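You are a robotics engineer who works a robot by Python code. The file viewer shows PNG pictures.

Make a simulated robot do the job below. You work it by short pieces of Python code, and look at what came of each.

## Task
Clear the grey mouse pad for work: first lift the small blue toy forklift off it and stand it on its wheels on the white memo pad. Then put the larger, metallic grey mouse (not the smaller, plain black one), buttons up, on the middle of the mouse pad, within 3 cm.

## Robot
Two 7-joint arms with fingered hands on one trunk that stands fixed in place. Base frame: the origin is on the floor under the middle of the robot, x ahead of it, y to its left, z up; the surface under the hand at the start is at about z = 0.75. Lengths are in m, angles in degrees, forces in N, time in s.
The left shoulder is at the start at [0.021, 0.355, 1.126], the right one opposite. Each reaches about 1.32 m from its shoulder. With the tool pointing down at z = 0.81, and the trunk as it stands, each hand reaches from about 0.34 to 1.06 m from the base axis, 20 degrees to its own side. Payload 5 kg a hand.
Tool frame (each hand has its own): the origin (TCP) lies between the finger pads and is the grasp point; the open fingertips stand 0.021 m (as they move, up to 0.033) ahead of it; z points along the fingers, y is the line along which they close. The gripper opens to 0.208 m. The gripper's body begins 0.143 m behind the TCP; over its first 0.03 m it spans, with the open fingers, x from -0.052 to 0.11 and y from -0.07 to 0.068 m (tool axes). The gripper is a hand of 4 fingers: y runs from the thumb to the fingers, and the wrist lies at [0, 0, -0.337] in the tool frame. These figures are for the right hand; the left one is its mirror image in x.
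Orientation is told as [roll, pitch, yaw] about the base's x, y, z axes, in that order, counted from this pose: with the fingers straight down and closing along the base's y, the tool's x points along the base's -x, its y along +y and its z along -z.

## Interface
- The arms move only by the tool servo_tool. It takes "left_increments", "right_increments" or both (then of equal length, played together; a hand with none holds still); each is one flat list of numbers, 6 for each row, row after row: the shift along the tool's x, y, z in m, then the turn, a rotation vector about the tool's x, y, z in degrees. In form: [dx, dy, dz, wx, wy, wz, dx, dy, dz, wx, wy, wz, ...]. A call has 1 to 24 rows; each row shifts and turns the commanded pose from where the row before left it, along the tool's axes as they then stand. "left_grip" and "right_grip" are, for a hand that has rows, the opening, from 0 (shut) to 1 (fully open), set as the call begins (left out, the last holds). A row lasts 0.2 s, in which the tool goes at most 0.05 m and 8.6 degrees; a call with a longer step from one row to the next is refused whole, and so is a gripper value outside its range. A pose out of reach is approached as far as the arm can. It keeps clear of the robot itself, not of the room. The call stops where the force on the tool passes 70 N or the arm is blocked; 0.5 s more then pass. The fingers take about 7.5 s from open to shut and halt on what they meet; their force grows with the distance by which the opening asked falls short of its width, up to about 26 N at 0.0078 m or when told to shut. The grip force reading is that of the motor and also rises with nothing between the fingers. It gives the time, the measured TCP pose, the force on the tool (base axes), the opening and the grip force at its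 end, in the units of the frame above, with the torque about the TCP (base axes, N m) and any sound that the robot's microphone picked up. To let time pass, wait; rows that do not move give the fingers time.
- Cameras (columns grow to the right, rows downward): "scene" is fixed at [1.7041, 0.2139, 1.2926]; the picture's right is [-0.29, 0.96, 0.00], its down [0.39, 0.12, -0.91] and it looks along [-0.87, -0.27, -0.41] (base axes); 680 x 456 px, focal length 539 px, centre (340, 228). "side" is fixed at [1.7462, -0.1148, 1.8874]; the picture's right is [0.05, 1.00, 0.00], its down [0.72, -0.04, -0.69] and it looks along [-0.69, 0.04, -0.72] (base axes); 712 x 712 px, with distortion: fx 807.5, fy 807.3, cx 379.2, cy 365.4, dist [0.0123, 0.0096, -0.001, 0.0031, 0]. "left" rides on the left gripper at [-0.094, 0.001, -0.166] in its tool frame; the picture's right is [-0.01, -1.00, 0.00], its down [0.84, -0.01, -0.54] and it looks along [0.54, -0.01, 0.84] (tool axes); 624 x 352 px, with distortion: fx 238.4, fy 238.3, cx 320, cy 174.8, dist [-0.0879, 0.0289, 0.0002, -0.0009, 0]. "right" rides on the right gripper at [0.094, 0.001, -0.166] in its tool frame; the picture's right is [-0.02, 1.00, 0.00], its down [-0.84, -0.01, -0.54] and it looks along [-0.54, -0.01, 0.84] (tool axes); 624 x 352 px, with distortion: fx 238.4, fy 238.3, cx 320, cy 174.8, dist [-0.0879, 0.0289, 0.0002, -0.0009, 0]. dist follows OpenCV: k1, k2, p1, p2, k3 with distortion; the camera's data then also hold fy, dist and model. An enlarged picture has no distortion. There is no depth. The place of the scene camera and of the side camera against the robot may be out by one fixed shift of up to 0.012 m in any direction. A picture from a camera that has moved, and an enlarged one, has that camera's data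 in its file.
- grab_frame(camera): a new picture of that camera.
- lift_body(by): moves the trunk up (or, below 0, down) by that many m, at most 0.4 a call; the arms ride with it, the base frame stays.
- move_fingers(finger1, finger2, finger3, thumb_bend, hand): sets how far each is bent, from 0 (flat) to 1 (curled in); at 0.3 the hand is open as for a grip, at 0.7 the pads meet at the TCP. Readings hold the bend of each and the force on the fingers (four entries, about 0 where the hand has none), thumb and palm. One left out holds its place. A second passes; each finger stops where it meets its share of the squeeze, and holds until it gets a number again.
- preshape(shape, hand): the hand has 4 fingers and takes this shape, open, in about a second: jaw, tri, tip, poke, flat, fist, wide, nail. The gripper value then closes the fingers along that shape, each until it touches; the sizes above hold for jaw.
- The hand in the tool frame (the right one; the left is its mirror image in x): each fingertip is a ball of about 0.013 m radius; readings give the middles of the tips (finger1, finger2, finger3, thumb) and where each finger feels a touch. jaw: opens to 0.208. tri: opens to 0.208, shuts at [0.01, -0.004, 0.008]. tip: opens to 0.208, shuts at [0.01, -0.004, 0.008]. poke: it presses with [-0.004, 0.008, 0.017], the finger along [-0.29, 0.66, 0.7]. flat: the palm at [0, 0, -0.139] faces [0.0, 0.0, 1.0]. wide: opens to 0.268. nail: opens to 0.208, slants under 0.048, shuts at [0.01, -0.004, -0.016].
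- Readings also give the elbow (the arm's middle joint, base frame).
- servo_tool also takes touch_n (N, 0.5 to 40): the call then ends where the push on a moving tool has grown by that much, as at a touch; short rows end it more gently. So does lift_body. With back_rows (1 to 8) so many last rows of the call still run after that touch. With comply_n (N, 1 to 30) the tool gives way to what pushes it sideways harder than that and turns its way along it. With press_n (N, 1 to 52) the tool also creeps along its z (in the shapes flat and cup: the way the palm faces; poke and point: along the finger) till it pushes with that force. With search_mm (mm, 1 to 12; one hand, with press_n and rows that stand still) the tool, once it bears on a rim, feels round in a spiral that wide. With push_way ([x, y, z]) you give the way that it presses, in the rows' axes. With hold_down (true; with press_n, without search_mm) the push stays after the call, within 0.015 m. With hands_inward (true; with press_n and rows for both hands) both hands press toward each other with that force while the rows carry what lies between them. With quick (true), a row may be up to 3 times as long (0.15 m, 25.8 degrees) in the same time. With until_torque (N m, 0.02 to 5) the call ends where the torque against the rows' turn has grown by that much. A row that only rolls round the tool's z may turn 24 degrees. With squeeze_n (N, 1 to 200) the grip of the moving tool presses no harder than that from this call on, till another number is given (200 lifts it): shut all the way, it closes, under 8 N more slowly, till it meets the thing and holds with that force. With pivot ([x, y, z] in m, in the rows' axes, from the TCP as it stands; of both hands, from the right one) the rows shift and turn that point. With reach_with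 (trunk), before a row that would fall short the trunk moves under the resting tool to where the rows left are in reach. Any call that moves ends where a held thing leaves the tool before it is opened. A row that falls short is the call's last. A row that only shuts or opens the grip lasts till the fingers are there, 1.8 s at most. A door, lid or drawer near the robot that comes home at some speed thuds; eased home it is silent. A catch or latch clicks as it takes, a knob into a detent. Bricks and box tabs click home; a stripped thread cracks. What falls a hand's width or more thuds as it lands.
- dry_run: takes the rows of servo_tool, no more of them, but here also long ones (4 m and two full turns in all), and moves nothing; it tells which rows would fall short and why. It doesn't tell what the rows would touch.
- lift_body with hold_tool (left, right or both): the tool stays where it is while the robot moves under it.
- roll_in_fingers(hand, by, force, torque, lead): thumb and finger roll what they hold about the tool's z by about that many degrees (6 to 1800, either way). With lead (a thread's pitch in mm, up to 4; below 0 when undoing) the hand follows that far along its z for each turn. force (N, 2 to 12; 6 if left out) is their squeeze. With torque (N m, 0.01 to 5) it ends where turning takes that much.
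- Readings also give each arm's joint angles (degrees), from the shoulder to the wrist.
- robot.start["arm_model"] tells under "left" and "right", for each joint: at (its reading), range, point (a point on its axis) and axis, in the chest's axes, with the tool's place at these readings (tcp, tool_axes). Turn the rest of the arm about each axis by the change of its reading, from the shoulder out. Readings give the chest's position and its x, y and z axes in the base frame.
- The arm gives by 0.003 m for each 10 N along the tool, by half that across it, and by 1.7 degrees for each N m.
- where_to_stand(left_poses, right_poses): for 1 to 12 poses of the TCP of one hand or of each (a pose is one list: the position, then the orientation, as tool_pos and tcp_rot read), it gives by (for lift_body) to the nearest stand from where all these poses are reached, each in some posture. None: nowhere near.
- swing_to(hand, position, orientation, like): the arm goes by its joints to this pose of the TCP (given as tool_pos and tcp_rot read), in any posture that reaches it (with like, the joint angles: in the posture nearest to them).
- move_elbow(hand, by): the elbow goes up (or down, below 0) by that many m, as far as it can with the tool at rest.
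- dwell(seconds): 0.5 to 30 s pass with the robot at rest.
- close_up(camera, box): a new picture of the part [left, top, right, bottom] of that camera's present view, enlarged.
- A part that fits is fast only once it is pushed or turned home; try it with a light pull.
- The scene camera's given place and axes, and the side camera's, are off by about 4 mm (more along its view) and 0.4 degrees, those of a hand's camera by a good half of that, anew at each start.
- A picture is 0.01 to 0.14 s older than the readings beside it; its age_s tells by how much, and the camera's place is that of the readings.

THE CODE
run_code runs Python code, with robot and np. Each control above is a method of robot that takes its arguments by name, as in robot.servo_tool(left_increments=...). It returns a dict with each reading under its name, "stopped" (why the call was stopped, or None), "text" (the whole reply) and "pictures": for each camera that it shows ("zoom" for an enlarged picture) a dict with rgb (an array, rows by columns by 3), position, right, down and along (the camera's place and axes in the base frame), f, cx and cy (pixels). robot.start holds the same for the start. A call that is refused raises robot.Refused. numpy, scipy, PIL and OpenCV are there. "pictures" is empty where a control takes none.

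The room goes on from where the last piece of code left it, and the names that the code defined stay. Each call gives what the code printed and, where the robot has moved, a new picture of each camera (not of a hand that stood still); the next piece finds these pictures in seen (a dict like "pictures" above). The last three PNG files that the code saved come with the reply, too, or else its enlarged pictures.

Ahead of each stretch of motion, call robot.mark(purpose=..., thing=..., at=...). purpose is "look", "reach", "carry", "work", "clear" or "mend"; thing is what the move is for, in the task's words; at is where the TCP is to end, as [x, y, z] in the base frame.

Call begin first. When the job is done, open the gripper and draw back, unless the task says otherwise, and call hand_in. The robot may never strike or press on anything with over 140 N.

Request:
begin()

```text
The code runs in /workdir/runs/start0.
time: 0.0
left_tool_pos: [0.5703, 0.3611, 1.0492]
left_tcp_rot: [-0.1, 0.1, 6.3]
left_force: [-0.5, 0.2, 0.6]
left_wrist_torque: [0.01, -0.03, 0.0]
left_opening: 0.208
left_finger_force: 0.0
left_shape: jaw
left_bend: [0.3, 0.3, 0.3, 0.3]
left_finger forces: [0.0, 0.0, 0.1, 0.0, 0.1, 0.1]
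left_fingertips: [[-0.0294, 0.1172, 0.0074], [0.0284, 0.1167, 0.008], [0.0289, -0.1168, 0.0079], [-0.0287, -0.117, 0.0077]]
left_joint angles: [96.2, 51.1, -65.4, 112.4, -74.2, 115.2, -18.0]
left_elbow: [0.3627, 0.7298, 1.1799]
right_tool_pos: [0.7488, -0.2162, 1.022]
right_tcp_rot: [-0.1, 0.0, 6.3]
right_force: [0.1, 0.4, 0.0]
right_wrist_torque: [-0.01, -0.02, -0.04]
right_opening: 0.2083
right_finger_force: 0.0
right_shape: jaw
right_bend: [0.3, 0.3, 0.3, 0.3]
right_finger forces: [0.0, 0.0, 0.1, 0.1, 0.1, 0.0]
right_fingertips: [[0.0295, 0.1161, 0.0088], [-0.0289, 0.1155, 0.01], [-0.0294, -0.1161, 0.008], [0.0289, -0.1171, 0.0076]]
right_joint angles: [96.1, 28.2, -71.7, 84.4, -86.6, 111.4, 141.4]
right_elbow: [0.4841, -0.5637, 1.1845]
trunk travel left (down, up): [-0.504, 0.117]
chest position: [0.0021, -0.0006, 1.1266]
chest axes: [[1.0, 0.0, -0.0044], [0.0, 1.0, 0.0], [0.0044, 0.0, 1.0]]
at 0 s; pictures: scene, right, left, side
```

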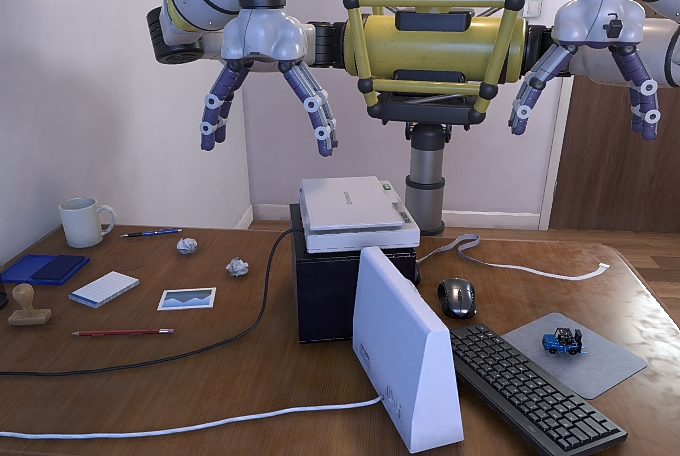

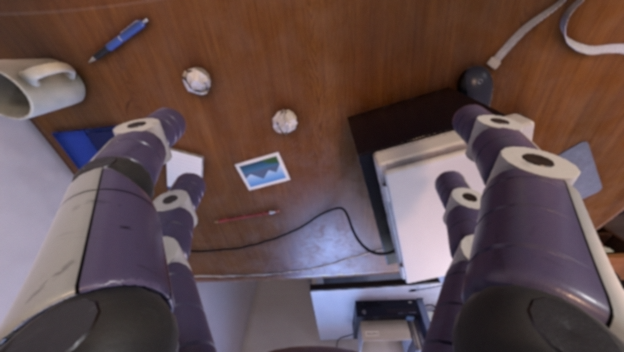

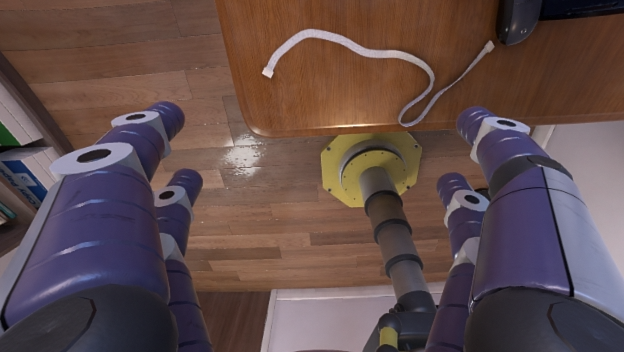

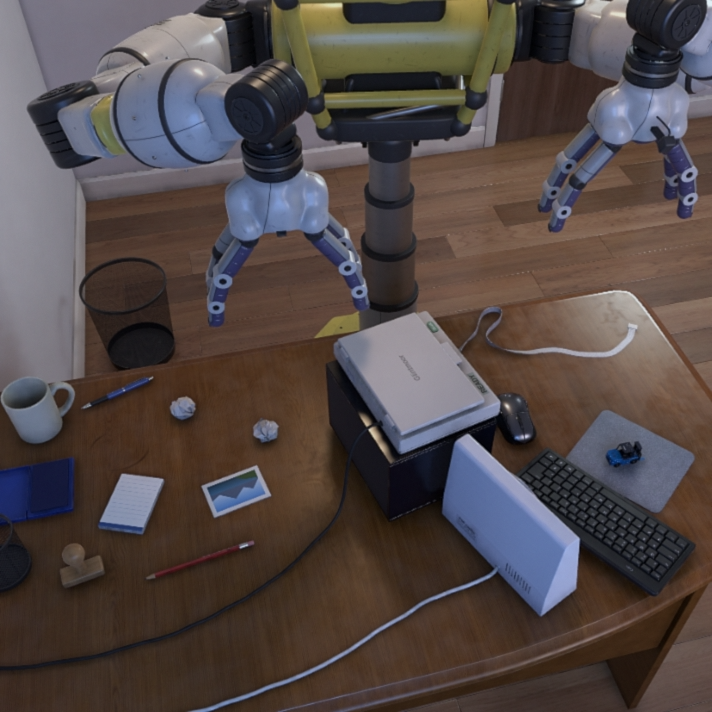

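```python
import numpy as np, json
from PIL import Image
S=robot.start
print(S.keys())
for k,v in S['pictures'].items():
    print(k,{a:b for a,b in v.items() if a!='rgb'})
print(S['arm_model'])
Z={}
def cu(name,cam,box):
    r=robot.close_up(camera=cam,box=box)
    p=r['pictures']['zoom']
    Z[name]=p
    Image.fromarray(p['rgb']).save(name+'.png')
    print(name,p['rgb'].shape,{a:b for a,b in p.items() if a!='rgb'})
    return p
cu('sc_fork','scene',[530,312,600,368])
cu('sd_fork','side',[590,425,660,485])
cu('sd_mice','side',[440,330,570,460])
```

```text
dict_keys(['stopped', 'text', 'time', 'left_tool_pos', 'left_tcp_rot', 'left_force', 'left_wrist_torque', 'left_opening', 'left_finger_force', 'left_shape', 'left_bend', 'left_finger forces', 'left_fingertips', 'left_joint angles', 'left_elbow', 'right_tool_pos', 'right_tcp_rot', 'right_force', 'right_wrist_torque', 'right_opening', 'right_finger_force', 'right_shape', 'right_bend', 'right_finger forces', 'right_fingertips', 'right_joint angles', 'right_elbow', 'trunk travel left (down, up)', 'chest position', 'chest axes', 'pictures', 'arm_model'])
scene {'position': array([1.7041, 0.2139, 1.2926]), 'right': array([-0.2927,  0.9562,  0.    ]), 'down': array([ 0.3942,  0.1207, -0.911 ]), 'along': array([-0.8711, -0.2667, -0.4123]), 'f': 539.2, 'cx': 340.0, 'cy': 228.0, 'age_s': 0.075}
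right {'position': array([ 0.6554, -0.2236,  1.1883]), 'right': array([-0.0936,  0.9956, -0.0021]), 'down': array([0.8385, 0.0799, 0.5391]), 'along': array([ 0.5368,  0.0488, -0.8423]), 'f': 238.4, 'cx': 320.0, 'cy': 174.8, 'fy': 238.3, 'dist': array([-0.0879,  0.0289,  0.0002, -0.0009,  0.    ]), 'model': 'radial', 'age_s': 0.031}
left {'position': array([0.6621, 0.3738, 1.2154]), 'right': array([ 0.1246, -0.9922,  0.0023]), 'down': array([-0.835 , -0.1036,  0.5404]), 'along': array([-0.536 , -0.0692, -0.8413]), 'f': 238.4, 'cx': 320.0, 'cy': 174.8, 'fy': 238.3, 'dist': array([-0.0879,  0.0289,  0.0002, -0.0009,  0.    ]), 'model': 'radial', 'age_s': 0.048}
side {'position': array([ 1.7462, -0.1148,  1.8874]), 'right': array([0.0524, 0.9986, 0.    ]), 'down': array([ 0.7218, -0.0379, -0.6911]), 'along': array([-0.6901,  0.0362, -0.7228]), 'f': 807.5, 'cx': 379.2, 'cy': 365.4, 'fy': 807.3, 'dist': array([ 0.0123,  0.0096, -0.001 ,  0.0031,  0.    ]), 'model': 'radial', 'age_s': 0.126}
{'left': {'at': [96.17, 51.13, -65.4, 112.42, -74.23, 115.16, -18.03], 'range': [[-66.0, 170.0], [-23.0, 147.0], [-147.0, 147.0], [2.0, 144.0], [-164.0, 164.0], [-115.0, 115.0], [-172.0, 172.0]], 'point': [[0.02, 0.2686, 0.0], [0.02, 0.3553, 0.0], [0.1154, 0.4743, 0.0103], [0.3625, 0.7309, 0.0526], [0.4492, 0.6255, 0.1261], [0.5679, 0.3618, 0.2628], [0.5682, 0.3617, 0.2078]], 'axis': [[0.0, -1.0, 0.0], [-0.1074, 0.0, 0.9942], [-0.6239, -0.7786, -0.0674], [0.42, -0.2612, -0.8691], [-0.3713, 0.8244, -0.4272], [0.9111, 0.4123, 0.0036], [-0.0043, 0.0006, 1.0]], 'slides': [False, False, False, False, False, False, False], 'tcp': [0.5694, 0.3616, -0.0744], 'tool_axes': [[-0.9939, -0.1101, -0.0042], [-0.1101, 0.9939, -0.0011], [0.0043, -0.0006, -1.0]]}, 'right': {'at': [96.13, 28.18, -71.73, 84.39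, -86.62, 111.4, 141.41], 'range': [[-66.0, 170.0], [-23.0, 147.0], [-147.0, 147.0], [2.0, 144.0], [-164.0, 164.0], [-115.0, 115.0], [-172.0, 172.0]], 'point': [[0.02, -0.2686, 0.0], [0.02, -0.3553, 0.0], [0.154, -0.4275, 0.0144], [0.482, -0.5649, 0.0613], [0.5876, -0.4669, 0.1188], [0.7463, -0.2152, 0.2361], [0.7465, -0.2152, 0.1811]], 'axis': [[0.0, -1.0, 0.0], [0.1068, 0.0, -0.9943], [0.8764, -0.4722, 0.0941], [-0.2486, -0.2763, 0.9284], [0.4961, 0.7869, 0.367], [-0.8451, 0.5346, -0.0036], [0.0043, 0.0, -1.0]], 'slides': [False, False, False, False, False, False, False], 'tcp': [0.7478, -0.2152, -0.101], 'tool_axes': [[-0.994, -0.1093, -0.0043], [-0.1093, 0.994, -0.0004], [0.0043, 0.0, -1.0]]}}
sc_fork (456, 680, 3) {'position': array([1.7041, 0.2139, 1.2926]), 'right': array([-0.2927,  0.9562,  0.    ]), 'down': array([ 0.3942,  0.1207, -0.911 ]), 'along': array([-0.8711, -0.2667, -0.4123]), 'f': 4390.9, 'cx': -1492.1, 'cy': -684.0, 'age_s': 0.075}
sd_fork (712, 712, 3) {'position': array([ 1.7462, -0.1148,  1.8874]), 'right': array([0.0524, 0.9986, 0.    ]), 'down': array([ 0.7218, -0.0379, -0.6911]), 'along': array([-0.6901,  0.0362, -0.7228]), 'f': 8285.6, 'cx': -2155.5, 'cy': -561.9, 'age_s': 0.126}
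sd_mice (712, 712, 3) {'position': array([ 1.7462, -0.1148,  1.8874]), 'right': array([0.0524, 0.9986, 0.    ]), 'down': array([ 0.7218, -0.0379, -0.6911]), 'along': array([-0.6901,  0.0362, -0.7228]), 'f': 4422.7, 'cx': -331.3, 'cy': 193.7, 'age_s': 0.126}
at 0 s; pictures: sc_fork.png, sd_fork.png, sd_mice.png
```

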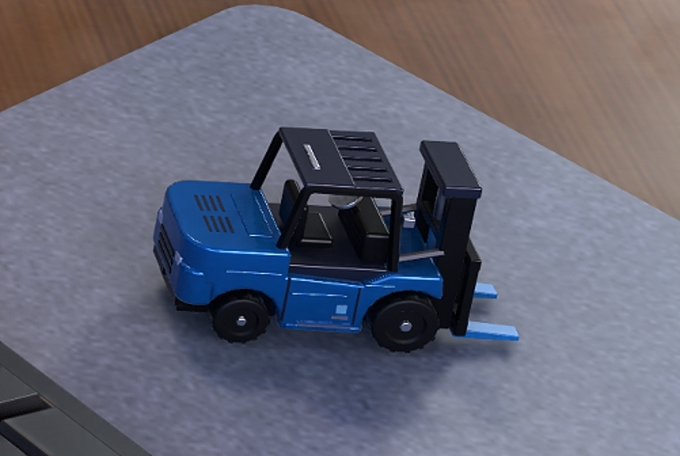

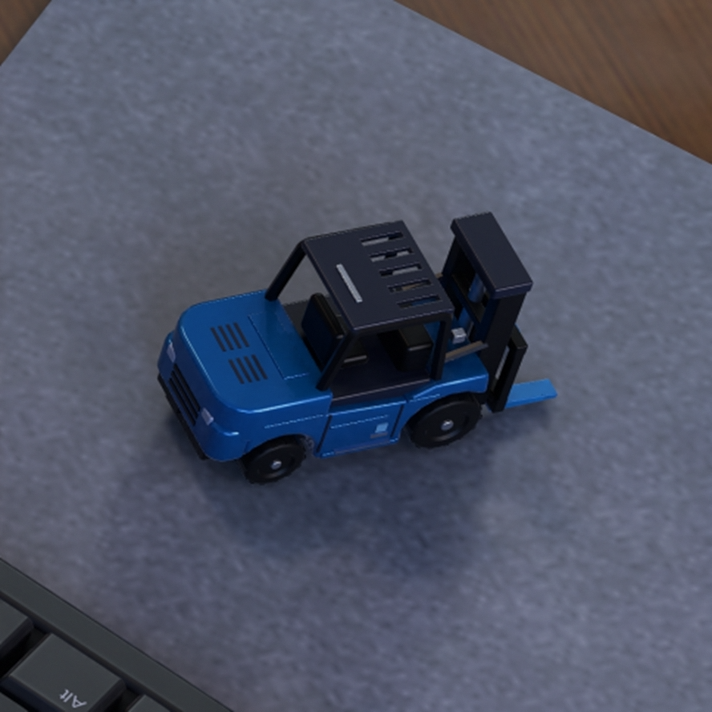

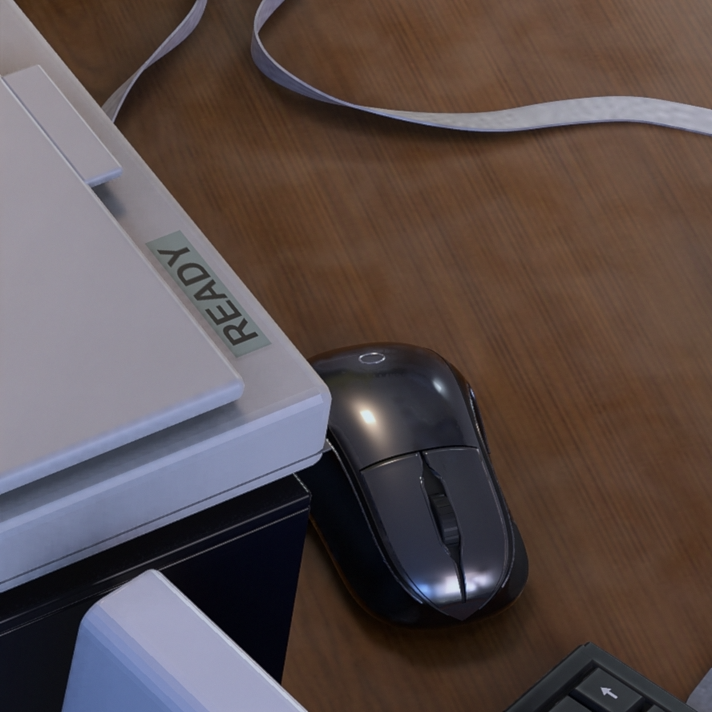

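```python
cu('sc_mouse','scene',[395,250,505,330])
cu('r_mice','right',[420,40,560,160])
cu('l_mice','left',[450,0,580,80])
```

```text
sc_mouse (456, 680, 3) {'position': array([1.7041, 0.2139, 1.2926]), 'right': array([-0.2927,  0.9562,  0.    ]), 'down': array([ 0.3942,  0.1207, -0.911 ]), 'along': array([-0.8711, -0.2667, -0.4123]), 'f': 3073.6, 'cx': -287.0, 'cy': -125.4, 'age_s': 0.075}
r_mice (350, 624, 3) {'position': array([ 0.6554, -0.2236,  1.1883]), 'right': array([-0.0936,  0.9956, -0.0021]), 'down': array([0.8385, 0.0799, 0.5391]), 'along': array([ 0.5368,  0.0488, -0.8423]), 'f': 643.1, 'cx': -173.3, 'cy': 390.8, 'age_s': 0.031}
l_mice (350, 624, 3) {'position': array([0.6621, 0.3738, 1.2154]), 'right': array([ 0.1246, -0.9922,  0.0023]), 'down': array([-0.835 , -0.1036,  0.5404]), 'along': array([-0.536 , -0.0692, -0.8413]), 'f': 936.0, 'cx': -502.3, 'cy': 736.9, 'age_s': 0.048}
at 0 s; pictures: sc_mouse.png, r_mice.png, l_mice.png
```

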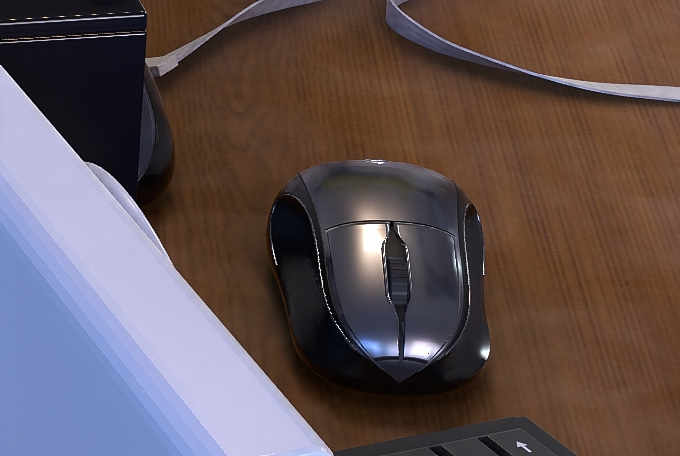

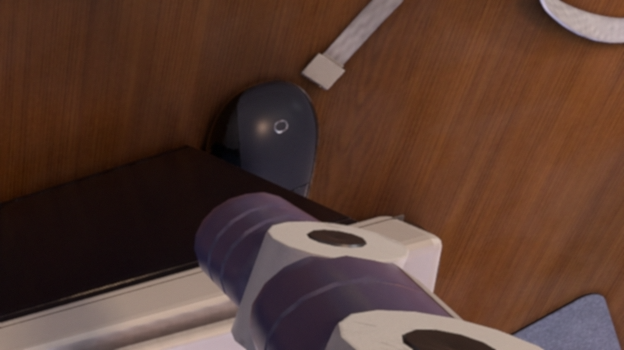

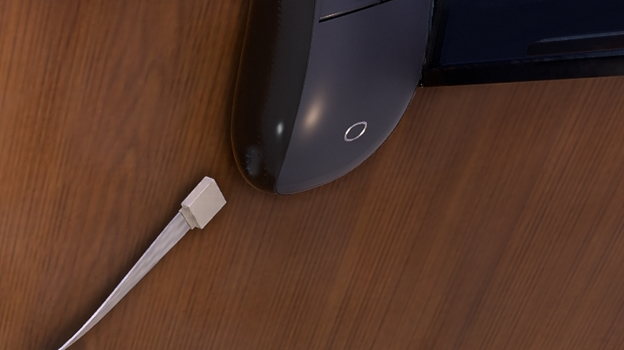

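```python
cu('sc_memo','scene',[55,255,155,322])
cu('sd_memo','side',[80,455,180,555])
cu('sd_pad','side',[545,385,705,545])
```

```text
sc_memo (456, 680, 3) {'position': array([1.7041, 0.2139, 1.2926]), 'right': array([-0.2927,  0.9562,  0.    ]), 'down': array([ 0.3942,  0.1207, -0.911 ]), 'along': array([-0.8711, -0.2667, -0.4123]), 'f': 3666.8, 'cx': 1938.0, 'cy': -183.4, 'age_s': 0.075}
sd_memo (712, 712, 3) {'position': array([ 1.7462, -0.1148,  1.8874]), 'right': array([0.0524, 0.9986, 0.    ]), 'down': array([ 0.7218, -0.0379, -0.6911]), 'along': array([-0.6901,  0.0362, -0.7228]), 'f': 5742.2, 'cx': 2131.0, 'cy': -638.0, 'age_s': 0.126}
sd_pad (712, 712, 3) {'position': array([ 1.7462, -0.1148,  1.8874]), 'right': array([0.0524, 0.9986, 0.    ]), 'down': array([ 0.7218, -0.0379, -0.6911]), 'along': array([-0.6901,  0.0362, -0.7228]), 'f': 3600.1, 'cx': -734.4, 'cy': -87.6, 'age_s': 0.126}
at 0 s; pictures: sc_memo.png, sd_memo.png, sd_pad.png
```

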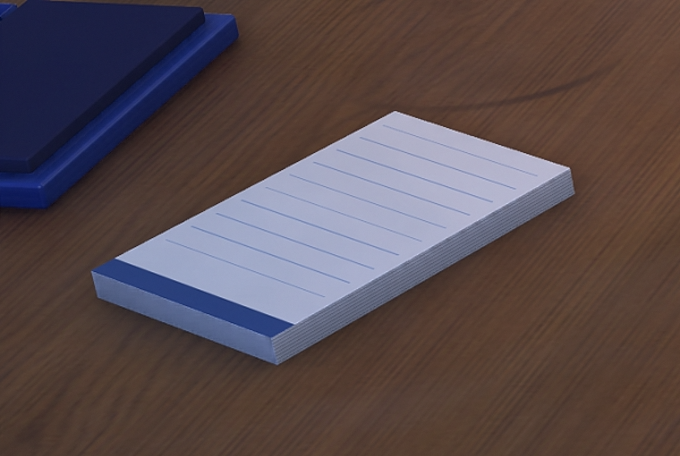

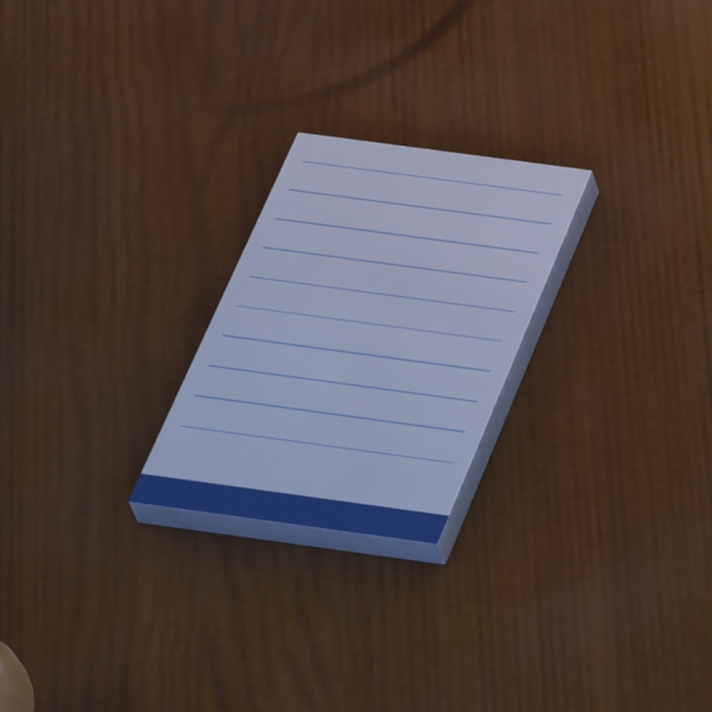

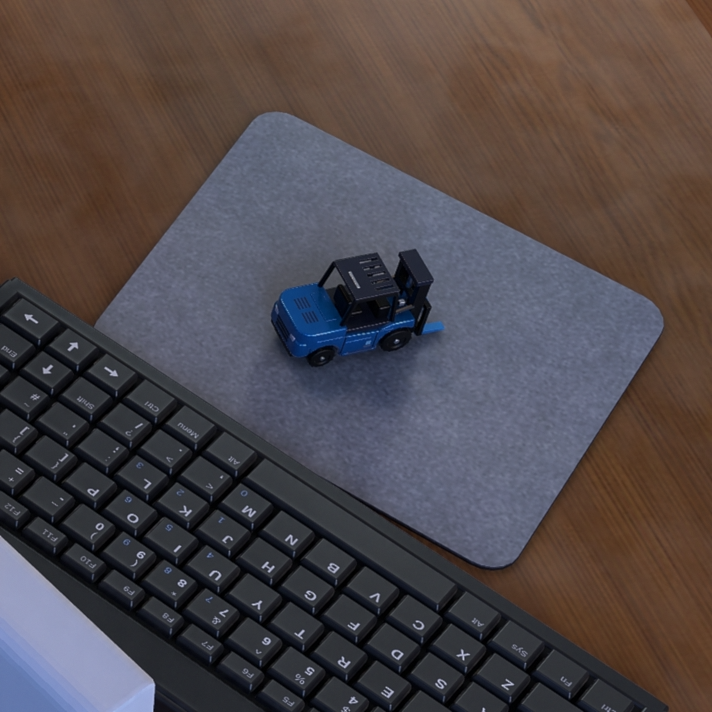

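```python
cu('sc_pad','scene',[480,295,660,415])
cu('sc_mid','scene',[250,160,520,350])
cu('sd_mid','side',[300,290,620,630])
```

```text
sc_pad (456, 680, 3) {'position': array([1.7041, 0.2139, 1.2926]), 'right': array([-0.2927,  0.9562,  0.    ]), 'down': array([ 0.3942,  0.1207, -0.911 ]), 'along': array([-0.8711, -0.2667, -0.4123]), 'f': 2037.1, 'cx': -528.9, 'cy': -251.8, 'age_s': 0.075}
sc_mid (456, 680, 3) {'position': array([1.7041, 0.2139, 1.2926]), 'right': array([-0.2927,  0.9562,  0.    ]), 'down': array([ 0.3942,  0.1207, -0.911 ]), 'along': array([-0.8711, -0.2667, -0.4123]), 'f': 1294.2, 'cx': 232.0, 'cy': 163.2, 'age_s': 0.075}
sd_mid (712, 712, 3) {'position': array([ 1.7462, -0.1148,  1.8874]), 'right': array([0.0524, 0.9986, 0.    ]), 'down': array([ 0.7218, -0.0379, -0.6911]), 'along': array([-0.6901,  0.0362, -0.7228]), 'f': 1690.7, 'cx': 188.0, 'cy': 157.8, 'age_s': 0.126}
at 0 s; pictures: sc_pad.png, sc_mid.png, sd_mid.png
```

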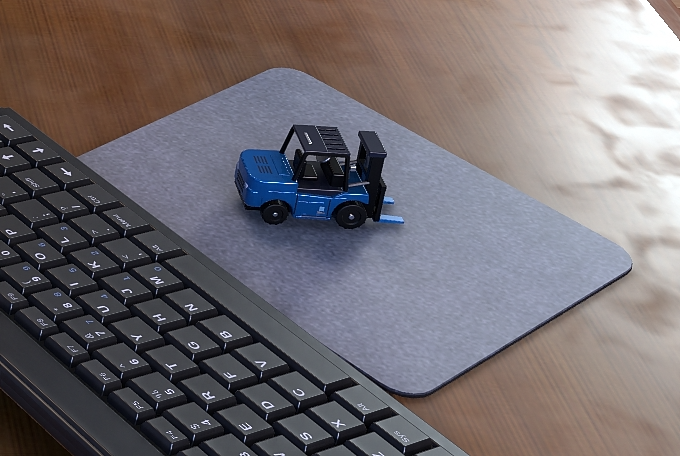

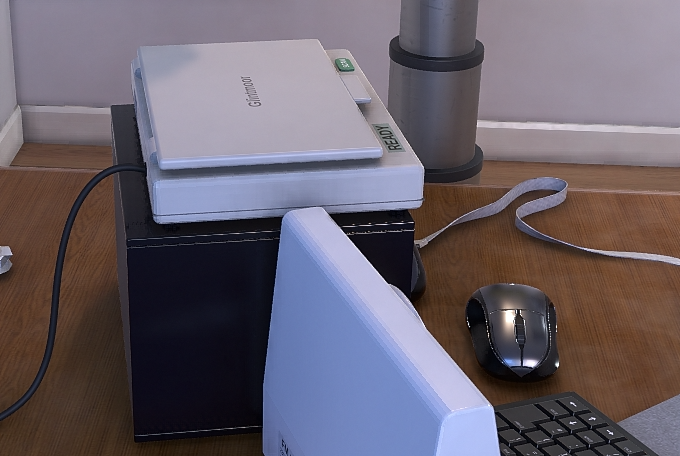

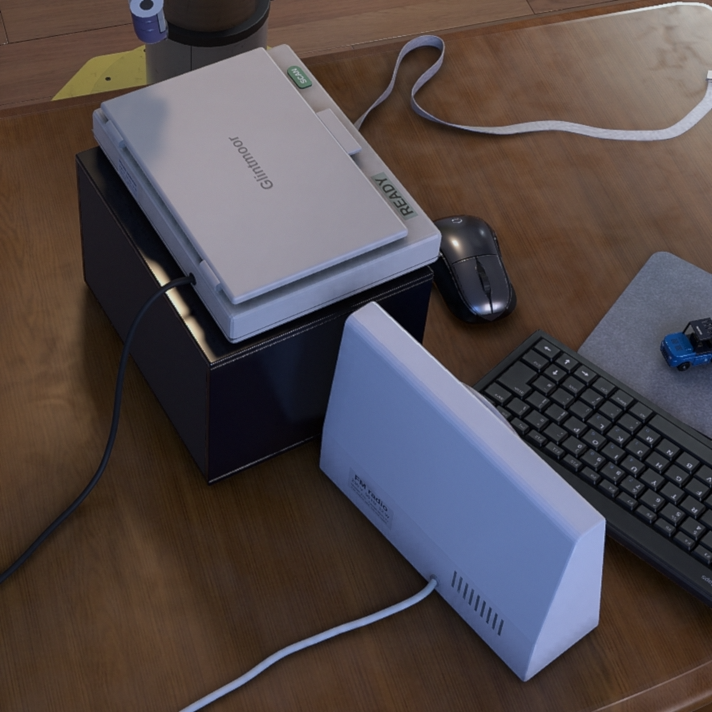

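```python
import cv2
np.set_printoptions(precision=4,suppress=True,linewidth=150)
def ray(p,uv):
    if 'dist' in p and p['dist'] is not None:
        K=np.array([[p['f'],0,p['cx']],[0,p.get('fy',p['f']),p['cy']],[0,0,1]])
        x,y=cv2.undistortPoints(np.array([[uv]],float),K,np.array(p['dist']))[0,0]
    else:
        x=(uv[0]-p['cx'])/p['f'];y=(uv[1]-p['cy'])/p['f']
    d=np.array(p['along'])+x*np.array(p['right'])+y*np.array(p['down'])
    return np.array(p['position']),d/np.linalg.norm(d)
def P(n): return Z[n] if isinstance(n,str) else n
def onz(n,uv,z):
    o,d=ray(P(n),uv);return o+d*(z-o[2])/d[2]
def tri(*a):
    A=np.zeros((3,3));b=np.zeros(3);rs=[]
    for n,uv in a:
        o,d=ray(P(n),uv);M=np.eye(3)-np.outer(d,d);A+=M;b+=M@o;rs.append((o,M))
    x=np.linalg.solve(A,b)
    return x,[round(float(np.linalg.norm(M@(x-o))),4) for o,M in rs]
def proj(n,X):
    p=P(n);d=np.array(X)-p['position']
    c=np.array([d@p['right'],d@p['down'],d@p['along']])
    if 'dist' in p:
        K=np.array([[p['f'],0,p['cx']],[0,p.get('fy',p['f']),p['cy']],[0,0,1]])
        return cv2.projectPoints(c[None],np.zeros(3),np.zeros(3),K,np.array(p['dist']))[0][0,0]
    return np.array([p['cx']+p['f']*c[0]/c[2],p['cy']+p['f']*c[1]/c[2]])
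for k in S['pictures']: Z[k+'0']=S['pictures'][k]
print('forklift')
for nm,a,b in [('rearhub',(241,322),(276,465)),('fronthub',(406,326),(447,426)),('roof rear far',(280,128),(302,239)),('roof front far',(374,132),(402,221)),('roof front near',(402,189),(453,311)),('roof rear near',(305,185),(353,329)),('mast far rear',(421,141),(453,220)),('mast near front',(482,188),(533,283)),('fork tip',(518,337),(556,394))]:
    print(nm,*tri(('sc_fork',a),('sd_fork',b)))
print('memo')
for a,b in [((394,111),(298,132)),((570,168),(592,170)),((272,337),(439,543)),((91,271),(129,502)),((277,364),(446,564)),((575,193),(599,192))]:
    print(*tri(('sc_memo',a),('sd_memo',b)),onz('sc_memo',a,.76),onz('sd_memo',b,.76))
print('pad')
for a,b in [((283,68),(272,112)),((632,265),(662,316)),((410,394),(497,568))]:
    print(*tri(('sc_pad',a),('sd_pad',b)),onz('sc_pad',a,.753),onz('sd_pad',b,.753))
print('mouse')
for nm,a,b in [('logo',(376,161),(372,358)),('nose',(400,382),(464,620)),('split',(391,222),(422,451)),('btnL',(326,229),(361,470)),('btnR',(454,236),(479,449))]:
    print(nm,*tri(('sc_mouse',a),('sd_mice',b)))
print('stack')
for nm,a,b in [('lid near L',(160,161),(235,297)),('lid near R',(382,150),(408,231)),('lid far L',(138,47),(101,103)),('lid far R',(318,40),(264,47)),('body near R',(424,170),(441,235)),('body far R',(348,50),(286,45)),('box top near L',(127,240),(211,362)),('box top near R',(414,222),(433,270)),('box bottom near L',(135,441),(209,483)),('radio top',(320,208),(373,301)),('radio top near',(492,405),(605,520))]:
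    print(nm,*tri(('sc_mid',a),('sd_mid',b)))
print('black mouse logo',tri(('r_mice',(281,127)),('l_mice',(355,131))))
print('plug',tri(('r_mice',(323,71)),('l_mice',(205,202))))
```

```text
forklift
rearhub [0.9304 0.3356 0.7583] [0.0028, 0.0028]
fronthub [0.9249 0.3659 0.76  ] [0.0027, 0.0027]
roof rear far [0.9063 0.3395 0.7887] [0.0029, 0.0029]
roof front far [0.9041 0.3569 0.7898] [0.0028, 0.0028]
roof front near [0.9235 0.3603 0.7901] [0.0027, 0.0027]
roof rear near [0.9258 0.3429 0.7891] [0.0029, 0.0029]
mast far rear [0.9041 0.3656 0.7894] [0.0029, 0.0029]
mast near front [0.9182 0.3753 0.7898] [0.0027, 0.0027]
fork tip [0.9162 0.3879 0.7559] [0.0027, 0.0027]
memo
[ 0.9044 -0.5163  0.7551] [0.0051, 0.0051] [ 0.9183 -0.5098  0.76  ] [ 0.9028 -0.5125  0.76  ]
[ 0.919  -0.4439  0.7551] [0.0047, 0.0047] [ 0.9322 -0.4384  0.76  ] [ 0.9178 -0.4403  0.76  ]
[ 1.0215 -0.4646  0.7551] [0.0045, 0.0045] [ 1.0333 -0.4588  0.76  ] [ 1.0201 -0.4613  0.76  ]
[ 1.0068 -0.5374  0.7546] [0.0048, 0.0048] [ 1.0198 -0.5298  0.76  ] [ 1.0054 -0.5336  0.76  ]
[ 1.0217 -0.4648  0.7466] [0.0045, 0.0045] [ 1.0439 -0.4484  0.76  ] [ 1.0257 -0.4589  0.76  ]
[ 0.9193 -0.4437  0.7467] [0.0046, 0.0046] [ 0.944  -0.4281  0.76  ] [ 0.9243 -0.4378  0.76  ]
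pad
[0.8028 0.3471 0.7545] [0.0041, 0.0041] [0.8044 0.3435 0.753 ] [0.7991 0.3521 0.753 ]
[0.9103 0.4779 0.7496] [0.003, 0.003] [0.9175 0.4729 0.753 ] [0.9115 0.4795 0.753 ]
[1.024  0.3792 0.7525] [0.0018, 0.0018] [1.026  0.3773 0.753 ] [1.0234 0.3809 0.753 ]
mouse
logo [0.7851 0.1666 0.7859] [0.0037, 0.0037]
nose [0.8757 0.1851 0.76  ] [0.0032, 0.0032]
split [0.8286 0.1756 0.7888] [0.0037, 0.0037]
btnL [0.8321 0.1556 0.7847] [0.0036, 0.0036]
btnR [0.8256 0.1953 0.7853] [0.0036, 0.0036]
stack
lid near L [ 0.9995 -0.0457  0.9574] [0.0044, 0.0044]
lid near R [0.9433 0.0853 0.9575] [0.0034, 0.0034]
lid far L [ 0.7996 -0.1366  0.9577] [0.0044, 0.0044]
lid far R [ 0.7422 -0.0043  0.9581] [0.0048, 0.0048]
body near R [0.9364 0.1122 0.9438] [0.0033, 0.0033]
body far R [0.7266 0.0163 0.946 ] [0.0038, 0.0038]
box top near L [ 1.0179 -0.0629  0.9074] [0.0042, 0.0042]
box top near R [0.9404 0.109  0.9078] [0.0039, 0.0039]
box bottom near L [ 1.0186 -0.0627  0.7512] [0.0039, 0.0039]
radio top [0.9876 0.0558 0.9326] [0.0037, 0.0037]
radio top near [1.1759 0.1834 0.9347] [0.002, 0.002]
black mouse logo (array([0.7039, 0.0467, 0.7883]), [0.0009, 0.0009])
plug (array([0.6748, 0.0742, 0.7624]), [0.0012, 0.0012])
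at 0 s; pictures: none, as the robot has not moved
```

```python
from scipy.spatial.transform import Rotation as Rot, Slerp
R0=np.diag([-1.,1,-1])
def Rrpy(rpy): return Rot.from_euler('xyz',rpy,degrees=True).as_matrix()@R0
def rpyR(R): return Rot.from_matrix(R@R0.T).as_euler('xyz',degrees=True)
print(Rrpy(S['right_tcp_rot']))
for th in (0,30,35,40,45,50):
    R=Rrpy([0,-th,10])
    tcp=np.array([0.915,0.35,0.769])-R@np.array([0.029,0,0.014])
    r=robot.where_to_stand(right_poses=[list(tcp)+[0,-th,10]])
    w=tcp-0.337*R[:,2]
    print(th,tcp,R[:,2],np.linalg.norm(w-[0.021,-0.355,1.126]),r['text'])
print(robot.where_to_stand(left_poses=[[0.963,-0.49,0.79,0,0,0]])['text'])
cu('sc_rh','scene',[180,0,360,170])
cu('sd_rh','side',[190,150,390,350])
cu('sc_lh','scene',[490,0,680,150])
```

```text
[[-0.994  -0.1097  0.0002]
 [-0.1097  0.994  -0.0017]
 [ 0.     -0.0017 -1.    ]]
0 [0.9436 0.355  0.783 ] [ 0.  0. -1.] 1.164174697197113 by: None
30 [0.9328 0.3531 0.7956] [ 0.4924  0.0868 -0.866 ] 1.0093246086226322 by: None
35 [0.9305 0.3527 0.7971] [ 0.5649  0.0996 -0.8192] 0.9871352920113581 by: None
40 [0.928  0.3523 0.7984] [ 0.633   0.1116 -0.766 ] 0.9666950316362729 by: None
45 [0.9254 0.3518 0.7994] [ 0.6964  0.1228 -0.7071] 0.9482772311437127 by: None
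50 [0.9228 0.3514 0.8002] [ 0.7544  0.133  -0.6428] 0.9321457913107323 by: None
by: None
sc_rh (456, 680, 3) {'position': array([1.7041, 0.2139, 1.2926]), 'right': array([-0.2927,  0.9562,  0.    ]), 'down': array([ 0.3942,  0.1207, -0.911 ]), 'along': array([-0.8711, -0.2667, -0.4123]), 'f': 1446.4, 'cx': 527.8, 'cy': 611.6, 'age_s': 0.075}
sd_rh (712, 712, 3) {'position': array([ 1.7462, -0.1148,  1.8874]), 'right': array([0.0524, 0.9986, 0.    ]), 'down': array([ 0.7218, -0.0379, -0.6911]), 'along': array([-0.6901,  0.0362, -0.7228]), 'f': 2871.1, 'cx': 673.7, 'cy': 765.8, 'age_s': 0.126}
sc_lh (456, 680, 3) {'position': array([1.7041, 0.2139, 1.2926]), 'right': array([-0.2927,  0.9562,  0.    ]), 'down': array([ 0.3942,  0.1207, -0.911 ]), 'along': array([-0.8711, -0.2667, -0.4123]), 'f': 1639.3, 'cx': -353.6, 'cy': 693.1, 'age_s': 0.075}
at 0 s; pictures: scene, side, sc_rh.png, sd_rh.png, sc_lh.png
```

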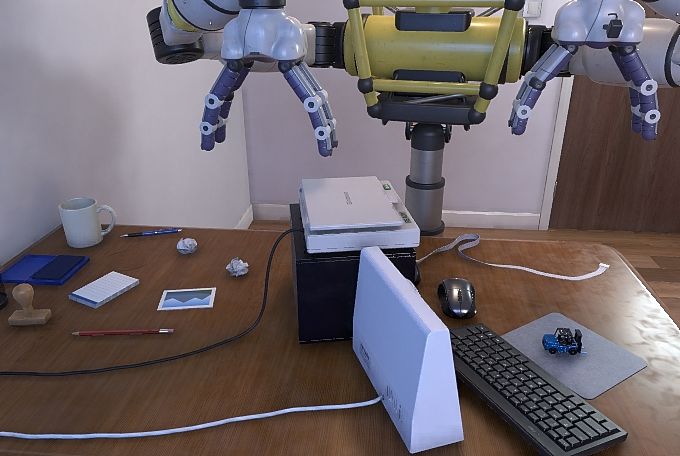

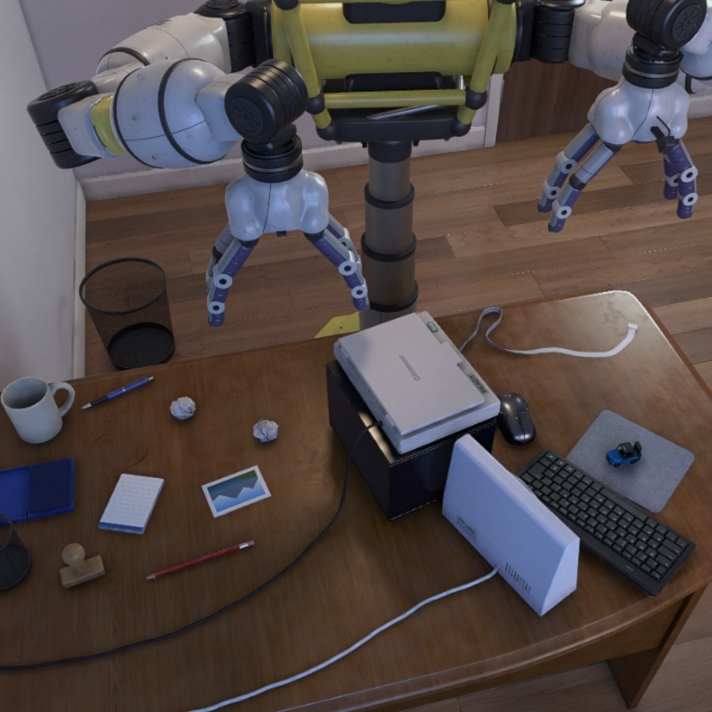

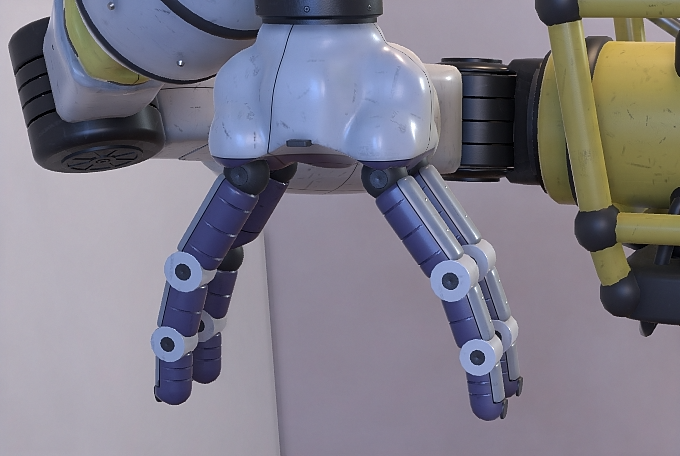

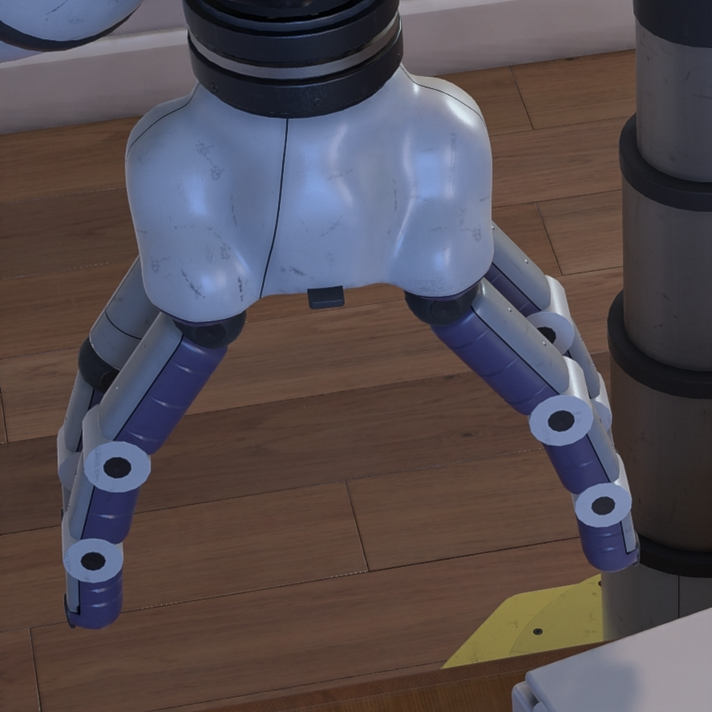

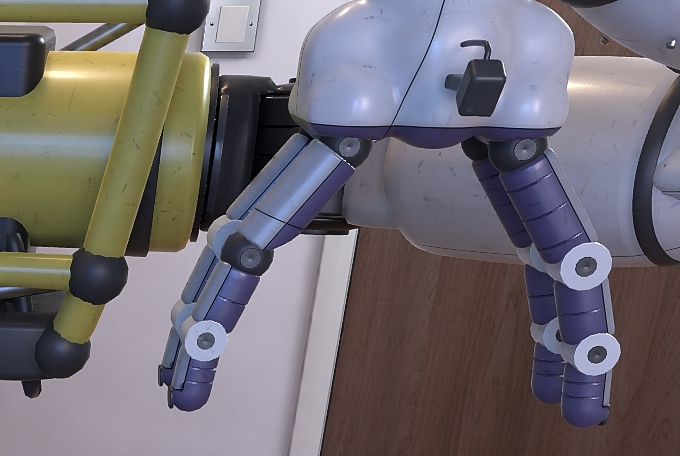

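```python
import time
t=time.time()
for yaw in (10,20,30):
  for th in (45,55,60,70):
    R=Rrpy([0,-th,yaw])
    tcp=np.array([0.915,0.35,0.769])-R@np.array([0.029,0,0.014])
    r=robot.where_to_stand(right_poses=[[float(v) for v in tcp]+[0,-th,yaw]])
    print(yaw,th,tcp,r['text'])
print(time.time()-t)
for p in [(0.75,0.28),(0.72,0.2),(0.7,0.17),(0.62,0.0),(0.62,-0.15),(0.66,-0.2),(0.68,-0.27),(0.62,-0.3)]:
    print(p,'R',robot.where_to_stand(right_poses=[[p[0],p[1],0.79,0,0,10]])['text'],'L',robot.where_to_stand(left_poses=[[p[0],p[1],0.79,0,0,10]])['text'])
print(time.time()-t)
print('desk edge',[onz('side0',uv,.75) for uv in [(80,378),(200,360),(325,338),(450,315),(615,291),(640,300),(711,390)]])
print('paper',onz('side0',(183,408),.77),onz('side0',(265,431),.77))
print('cable',[onz('side0',uv,.752) for uv in [(462,350),(490,310),(488,340),(550,351),(610,353),(632,328)]])
print('kbd',[onz('side0',uv,.77) for uv in [(547,450),(696,544),(655,592),(519,477)]])
```

```text
10 45 [0.9254 0.3518 0.7994] by: None
10 55 [0.9201 0.3509 0.8008] by: None
10 60 [0.9173 0.3504 0.8011] by: None
10 70 [0.9118 0.3494 0.801 ] by: 0.0
20 45 [0.925  0.3536 0.7994] by: None
20 55 [0.9199 0.3518 0.8008] by: -0.2
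20 60 [0.9172 0.3508 0.8011] by: -0.2
20 70 [0.912  0.3489 0.801 ] by: -0.3
30 45 [0.9242 0.3553 0.7994] by: -0.1
30 55 [0.9195 0.3526 0.8008] by: -0.1
30 60 [0.9171 0.3512 0.8011] by: -0.2
30 70 [0.9122 0.3484 0.801 ] by: -0.3
0.6868278980255127
(0.75, 0.28) R by: None L by: 0.0
(0.72, 0.2) R by: 0.0 L by: 0.0
(0.7, 0.17) R by: 0.0 L by: 0.0
(0.62, 0.0) R by: 0.0 L by: 0.0
(0.62, -0.15) R by: 0.0 L by: 0.0
(0.66, -0.2) R by: 0.0 L by: 0.0
(0.68, -0.27) R by: 0.0 L by: None
(0.62, -0.3) R by: 0.0 L by: None
1.627185344696045
desk edge [array([ 0.6638, -0.6341,  0.75  ]), array([ 0.6273, -0.4085,  0.75  ]), array([ 0.5783, -0.1629,  0.75  ]), array([0.5237, 0.0961, 0.75  ]), array([0.4678, 0.4545, 0.75  ]), array([0.4991, 0.4995, 0.75  ]), array([0.7574, 0.5624, 0.75  ])]
paper [ 0.7681 -0.4221  0.77  ] [ 0.8299 -0.2701  0.77  ]
cable [array([0.6286, 0.1079, 0.752 ]), array([0.5151, 0.1803, 0.752 ]), array([0.6033, 0.1633, 0.752 ]), array([0.6406, 0.2808, 0.752 ]), array([0.6524, 0.3971, 0.752 ]), array([0.5844, 0.4591, 0.752 ])]
kbd [array([0.8978, 0.2214, 0.77  ]), array([1.0942, 0.4178, 0.77  ]), array([1.1724, 0.3299, 0.77  ]), array([0.9523, 0.163 , 0.77  ])]
at 0 s; pictures: scene, side
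```

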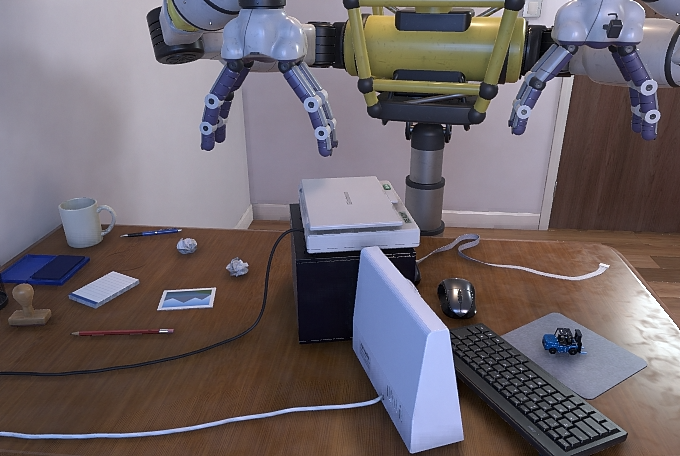

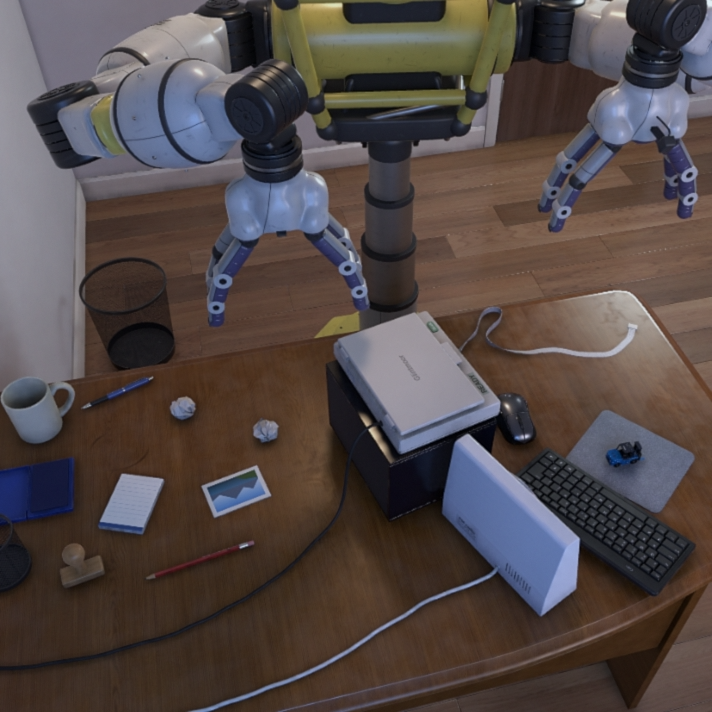

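```python
from PIL import ImageDraw
def tips(st,h):
    R=Rrpy(st[h+'_tcp_rot']);return np.array(st[h+'_tool_pos'])+np.array(st[h+'_fingertips'])@R.T
def overlay(n,pts,out,r=0.013,sc=1):
    p=P(n);im=Image.fromarray(p['rgb']).resize((p['rgb'].shape[1]*sc,p['rgb'].shape[0]*sc),Image.LANCZOS);d=ImageDraw.Draw(im)
    for X in pts:
        u=proj(n,X)*sc;rr=max(1.5,r*p['f']/((X-p['position'])@p['along'])*sc)
        d.ellipse([u[0]-rr,u[1]-rr,u[0]+rr,u[1]+rr],outline=(255,0,0))
    im.save(out)
Rr=Rrpy(S['right_tcp_rot']);pr=np.array(S['right_tool_pos'])
for a,b in [((239,177),(207,335)),((184,271),(117,467)),((168,344),(93,560)),((379,179),(449,310)),((450,280),(561,421)),((477,358),(603,505))]:
    X,e=tri(('sc_rh',a),('sd_rh',b));print(X,Rr.T@(X-pr),e)
cu('sc_rt','scene',[190,85,345,165]);cu('sc_lt','scene',[500,75,665,155]);cu('sd_lt','side',[530,100,705,245])
overlay('sc_rt',tips(S,'right'),'o1.png');overlay('sc_lt',tips(S,'left'),'o2.png')
overlay('sd_rh',tips(S,'right'),'o3.png');overlay('sd_lt',tips(S,'left'),'o4.png')
def cat(fs,out):
    ims=[Image.open(f) for f in fs];W=sum(i.width for i in ims);H=max(i.height for i in ims)
    o=Image.new('RGB',(W,H));x=0
    for i in ims:o.paste(i,(x,0));x+=i.width
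    o.save(out)
overlay('left0',tips(S,'left'),'o5.png');overlay('right0',tips(S,'right'),'o6.png')
cat(['o1.png','o2.png'],'a.png');cat(['o3.png','o4.png'],'b.png');cat(['o5.png','o6.png'],'c.png')
```

```text
[ 0.8042 -0.259   1.161 ] [-0.0504 -0.0489 -0.1389] [0.0044, 0.0044]
[ 0.8098 -0.3039  1.0974] [-0.051  -0.094  -0.0752] [0.0045, 0.0045]
[ 0.8103 -0.3216  1.0454] [-0.0496 -0.1116 -0.0232] [0.0048, 0.0048]
[ 0.7958 -0.1612  1.1629] [-0.0528  0.0493 -0.141 ] [0.0052, 0.0052]
[ 0.79   -0.1163  1.0984] [-0.0519  0.0946 -0.0766] [0.0043, 0.0043]
[ 0.7855 -0.0993  1.0458] [-0.0493  0.1121 -0.024 ] [0.0047, 0.0047]
sc_rt (456, 680, 3) {'position': array([1.7041, 0.2139, 1.2926]), 'right': array([-0.2927,  0.9562,  0.    ]), 'down': array([ 0.3942,  0.1207, -0.911 ]), 'along': array([-0.8711, -0.2667, -0.4123]), 'f': 2365.7, 'cx': 658.1, 'cy': 679.9, 'age_s': 0.075}
sc_lt (456, 680, 3) {'position': array([1.7041, 0.2139, 1.2926]), 'right': array([-0.2927,  0.9562,  0.    ]), 'down': array([ 0.3942,  0.1207, -0.911 ]), 'along': array([-0.8711, -0.2667, -0.4123]), 'f': 2222.3, 'cx': -659.4, 'cy': 693.7, 'age_s': 0.075}
sd_lt (712, 712, 3) {'position': array([ 1.7462, -0.1148,  1.8874]), 'right': array([0.0524, 0.9986, 0.    ]), 'down': array([ 0.7218, -0.0379, -0.6911]), 'along': array([-0.6901,  0.0362, -0.7228]), 'f': 3309.3, 'cx': -614.4, 'cy': 1142.9, 'age_s': 0.126}
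at 0 s; pictures: a.png, b.png, c.png
```

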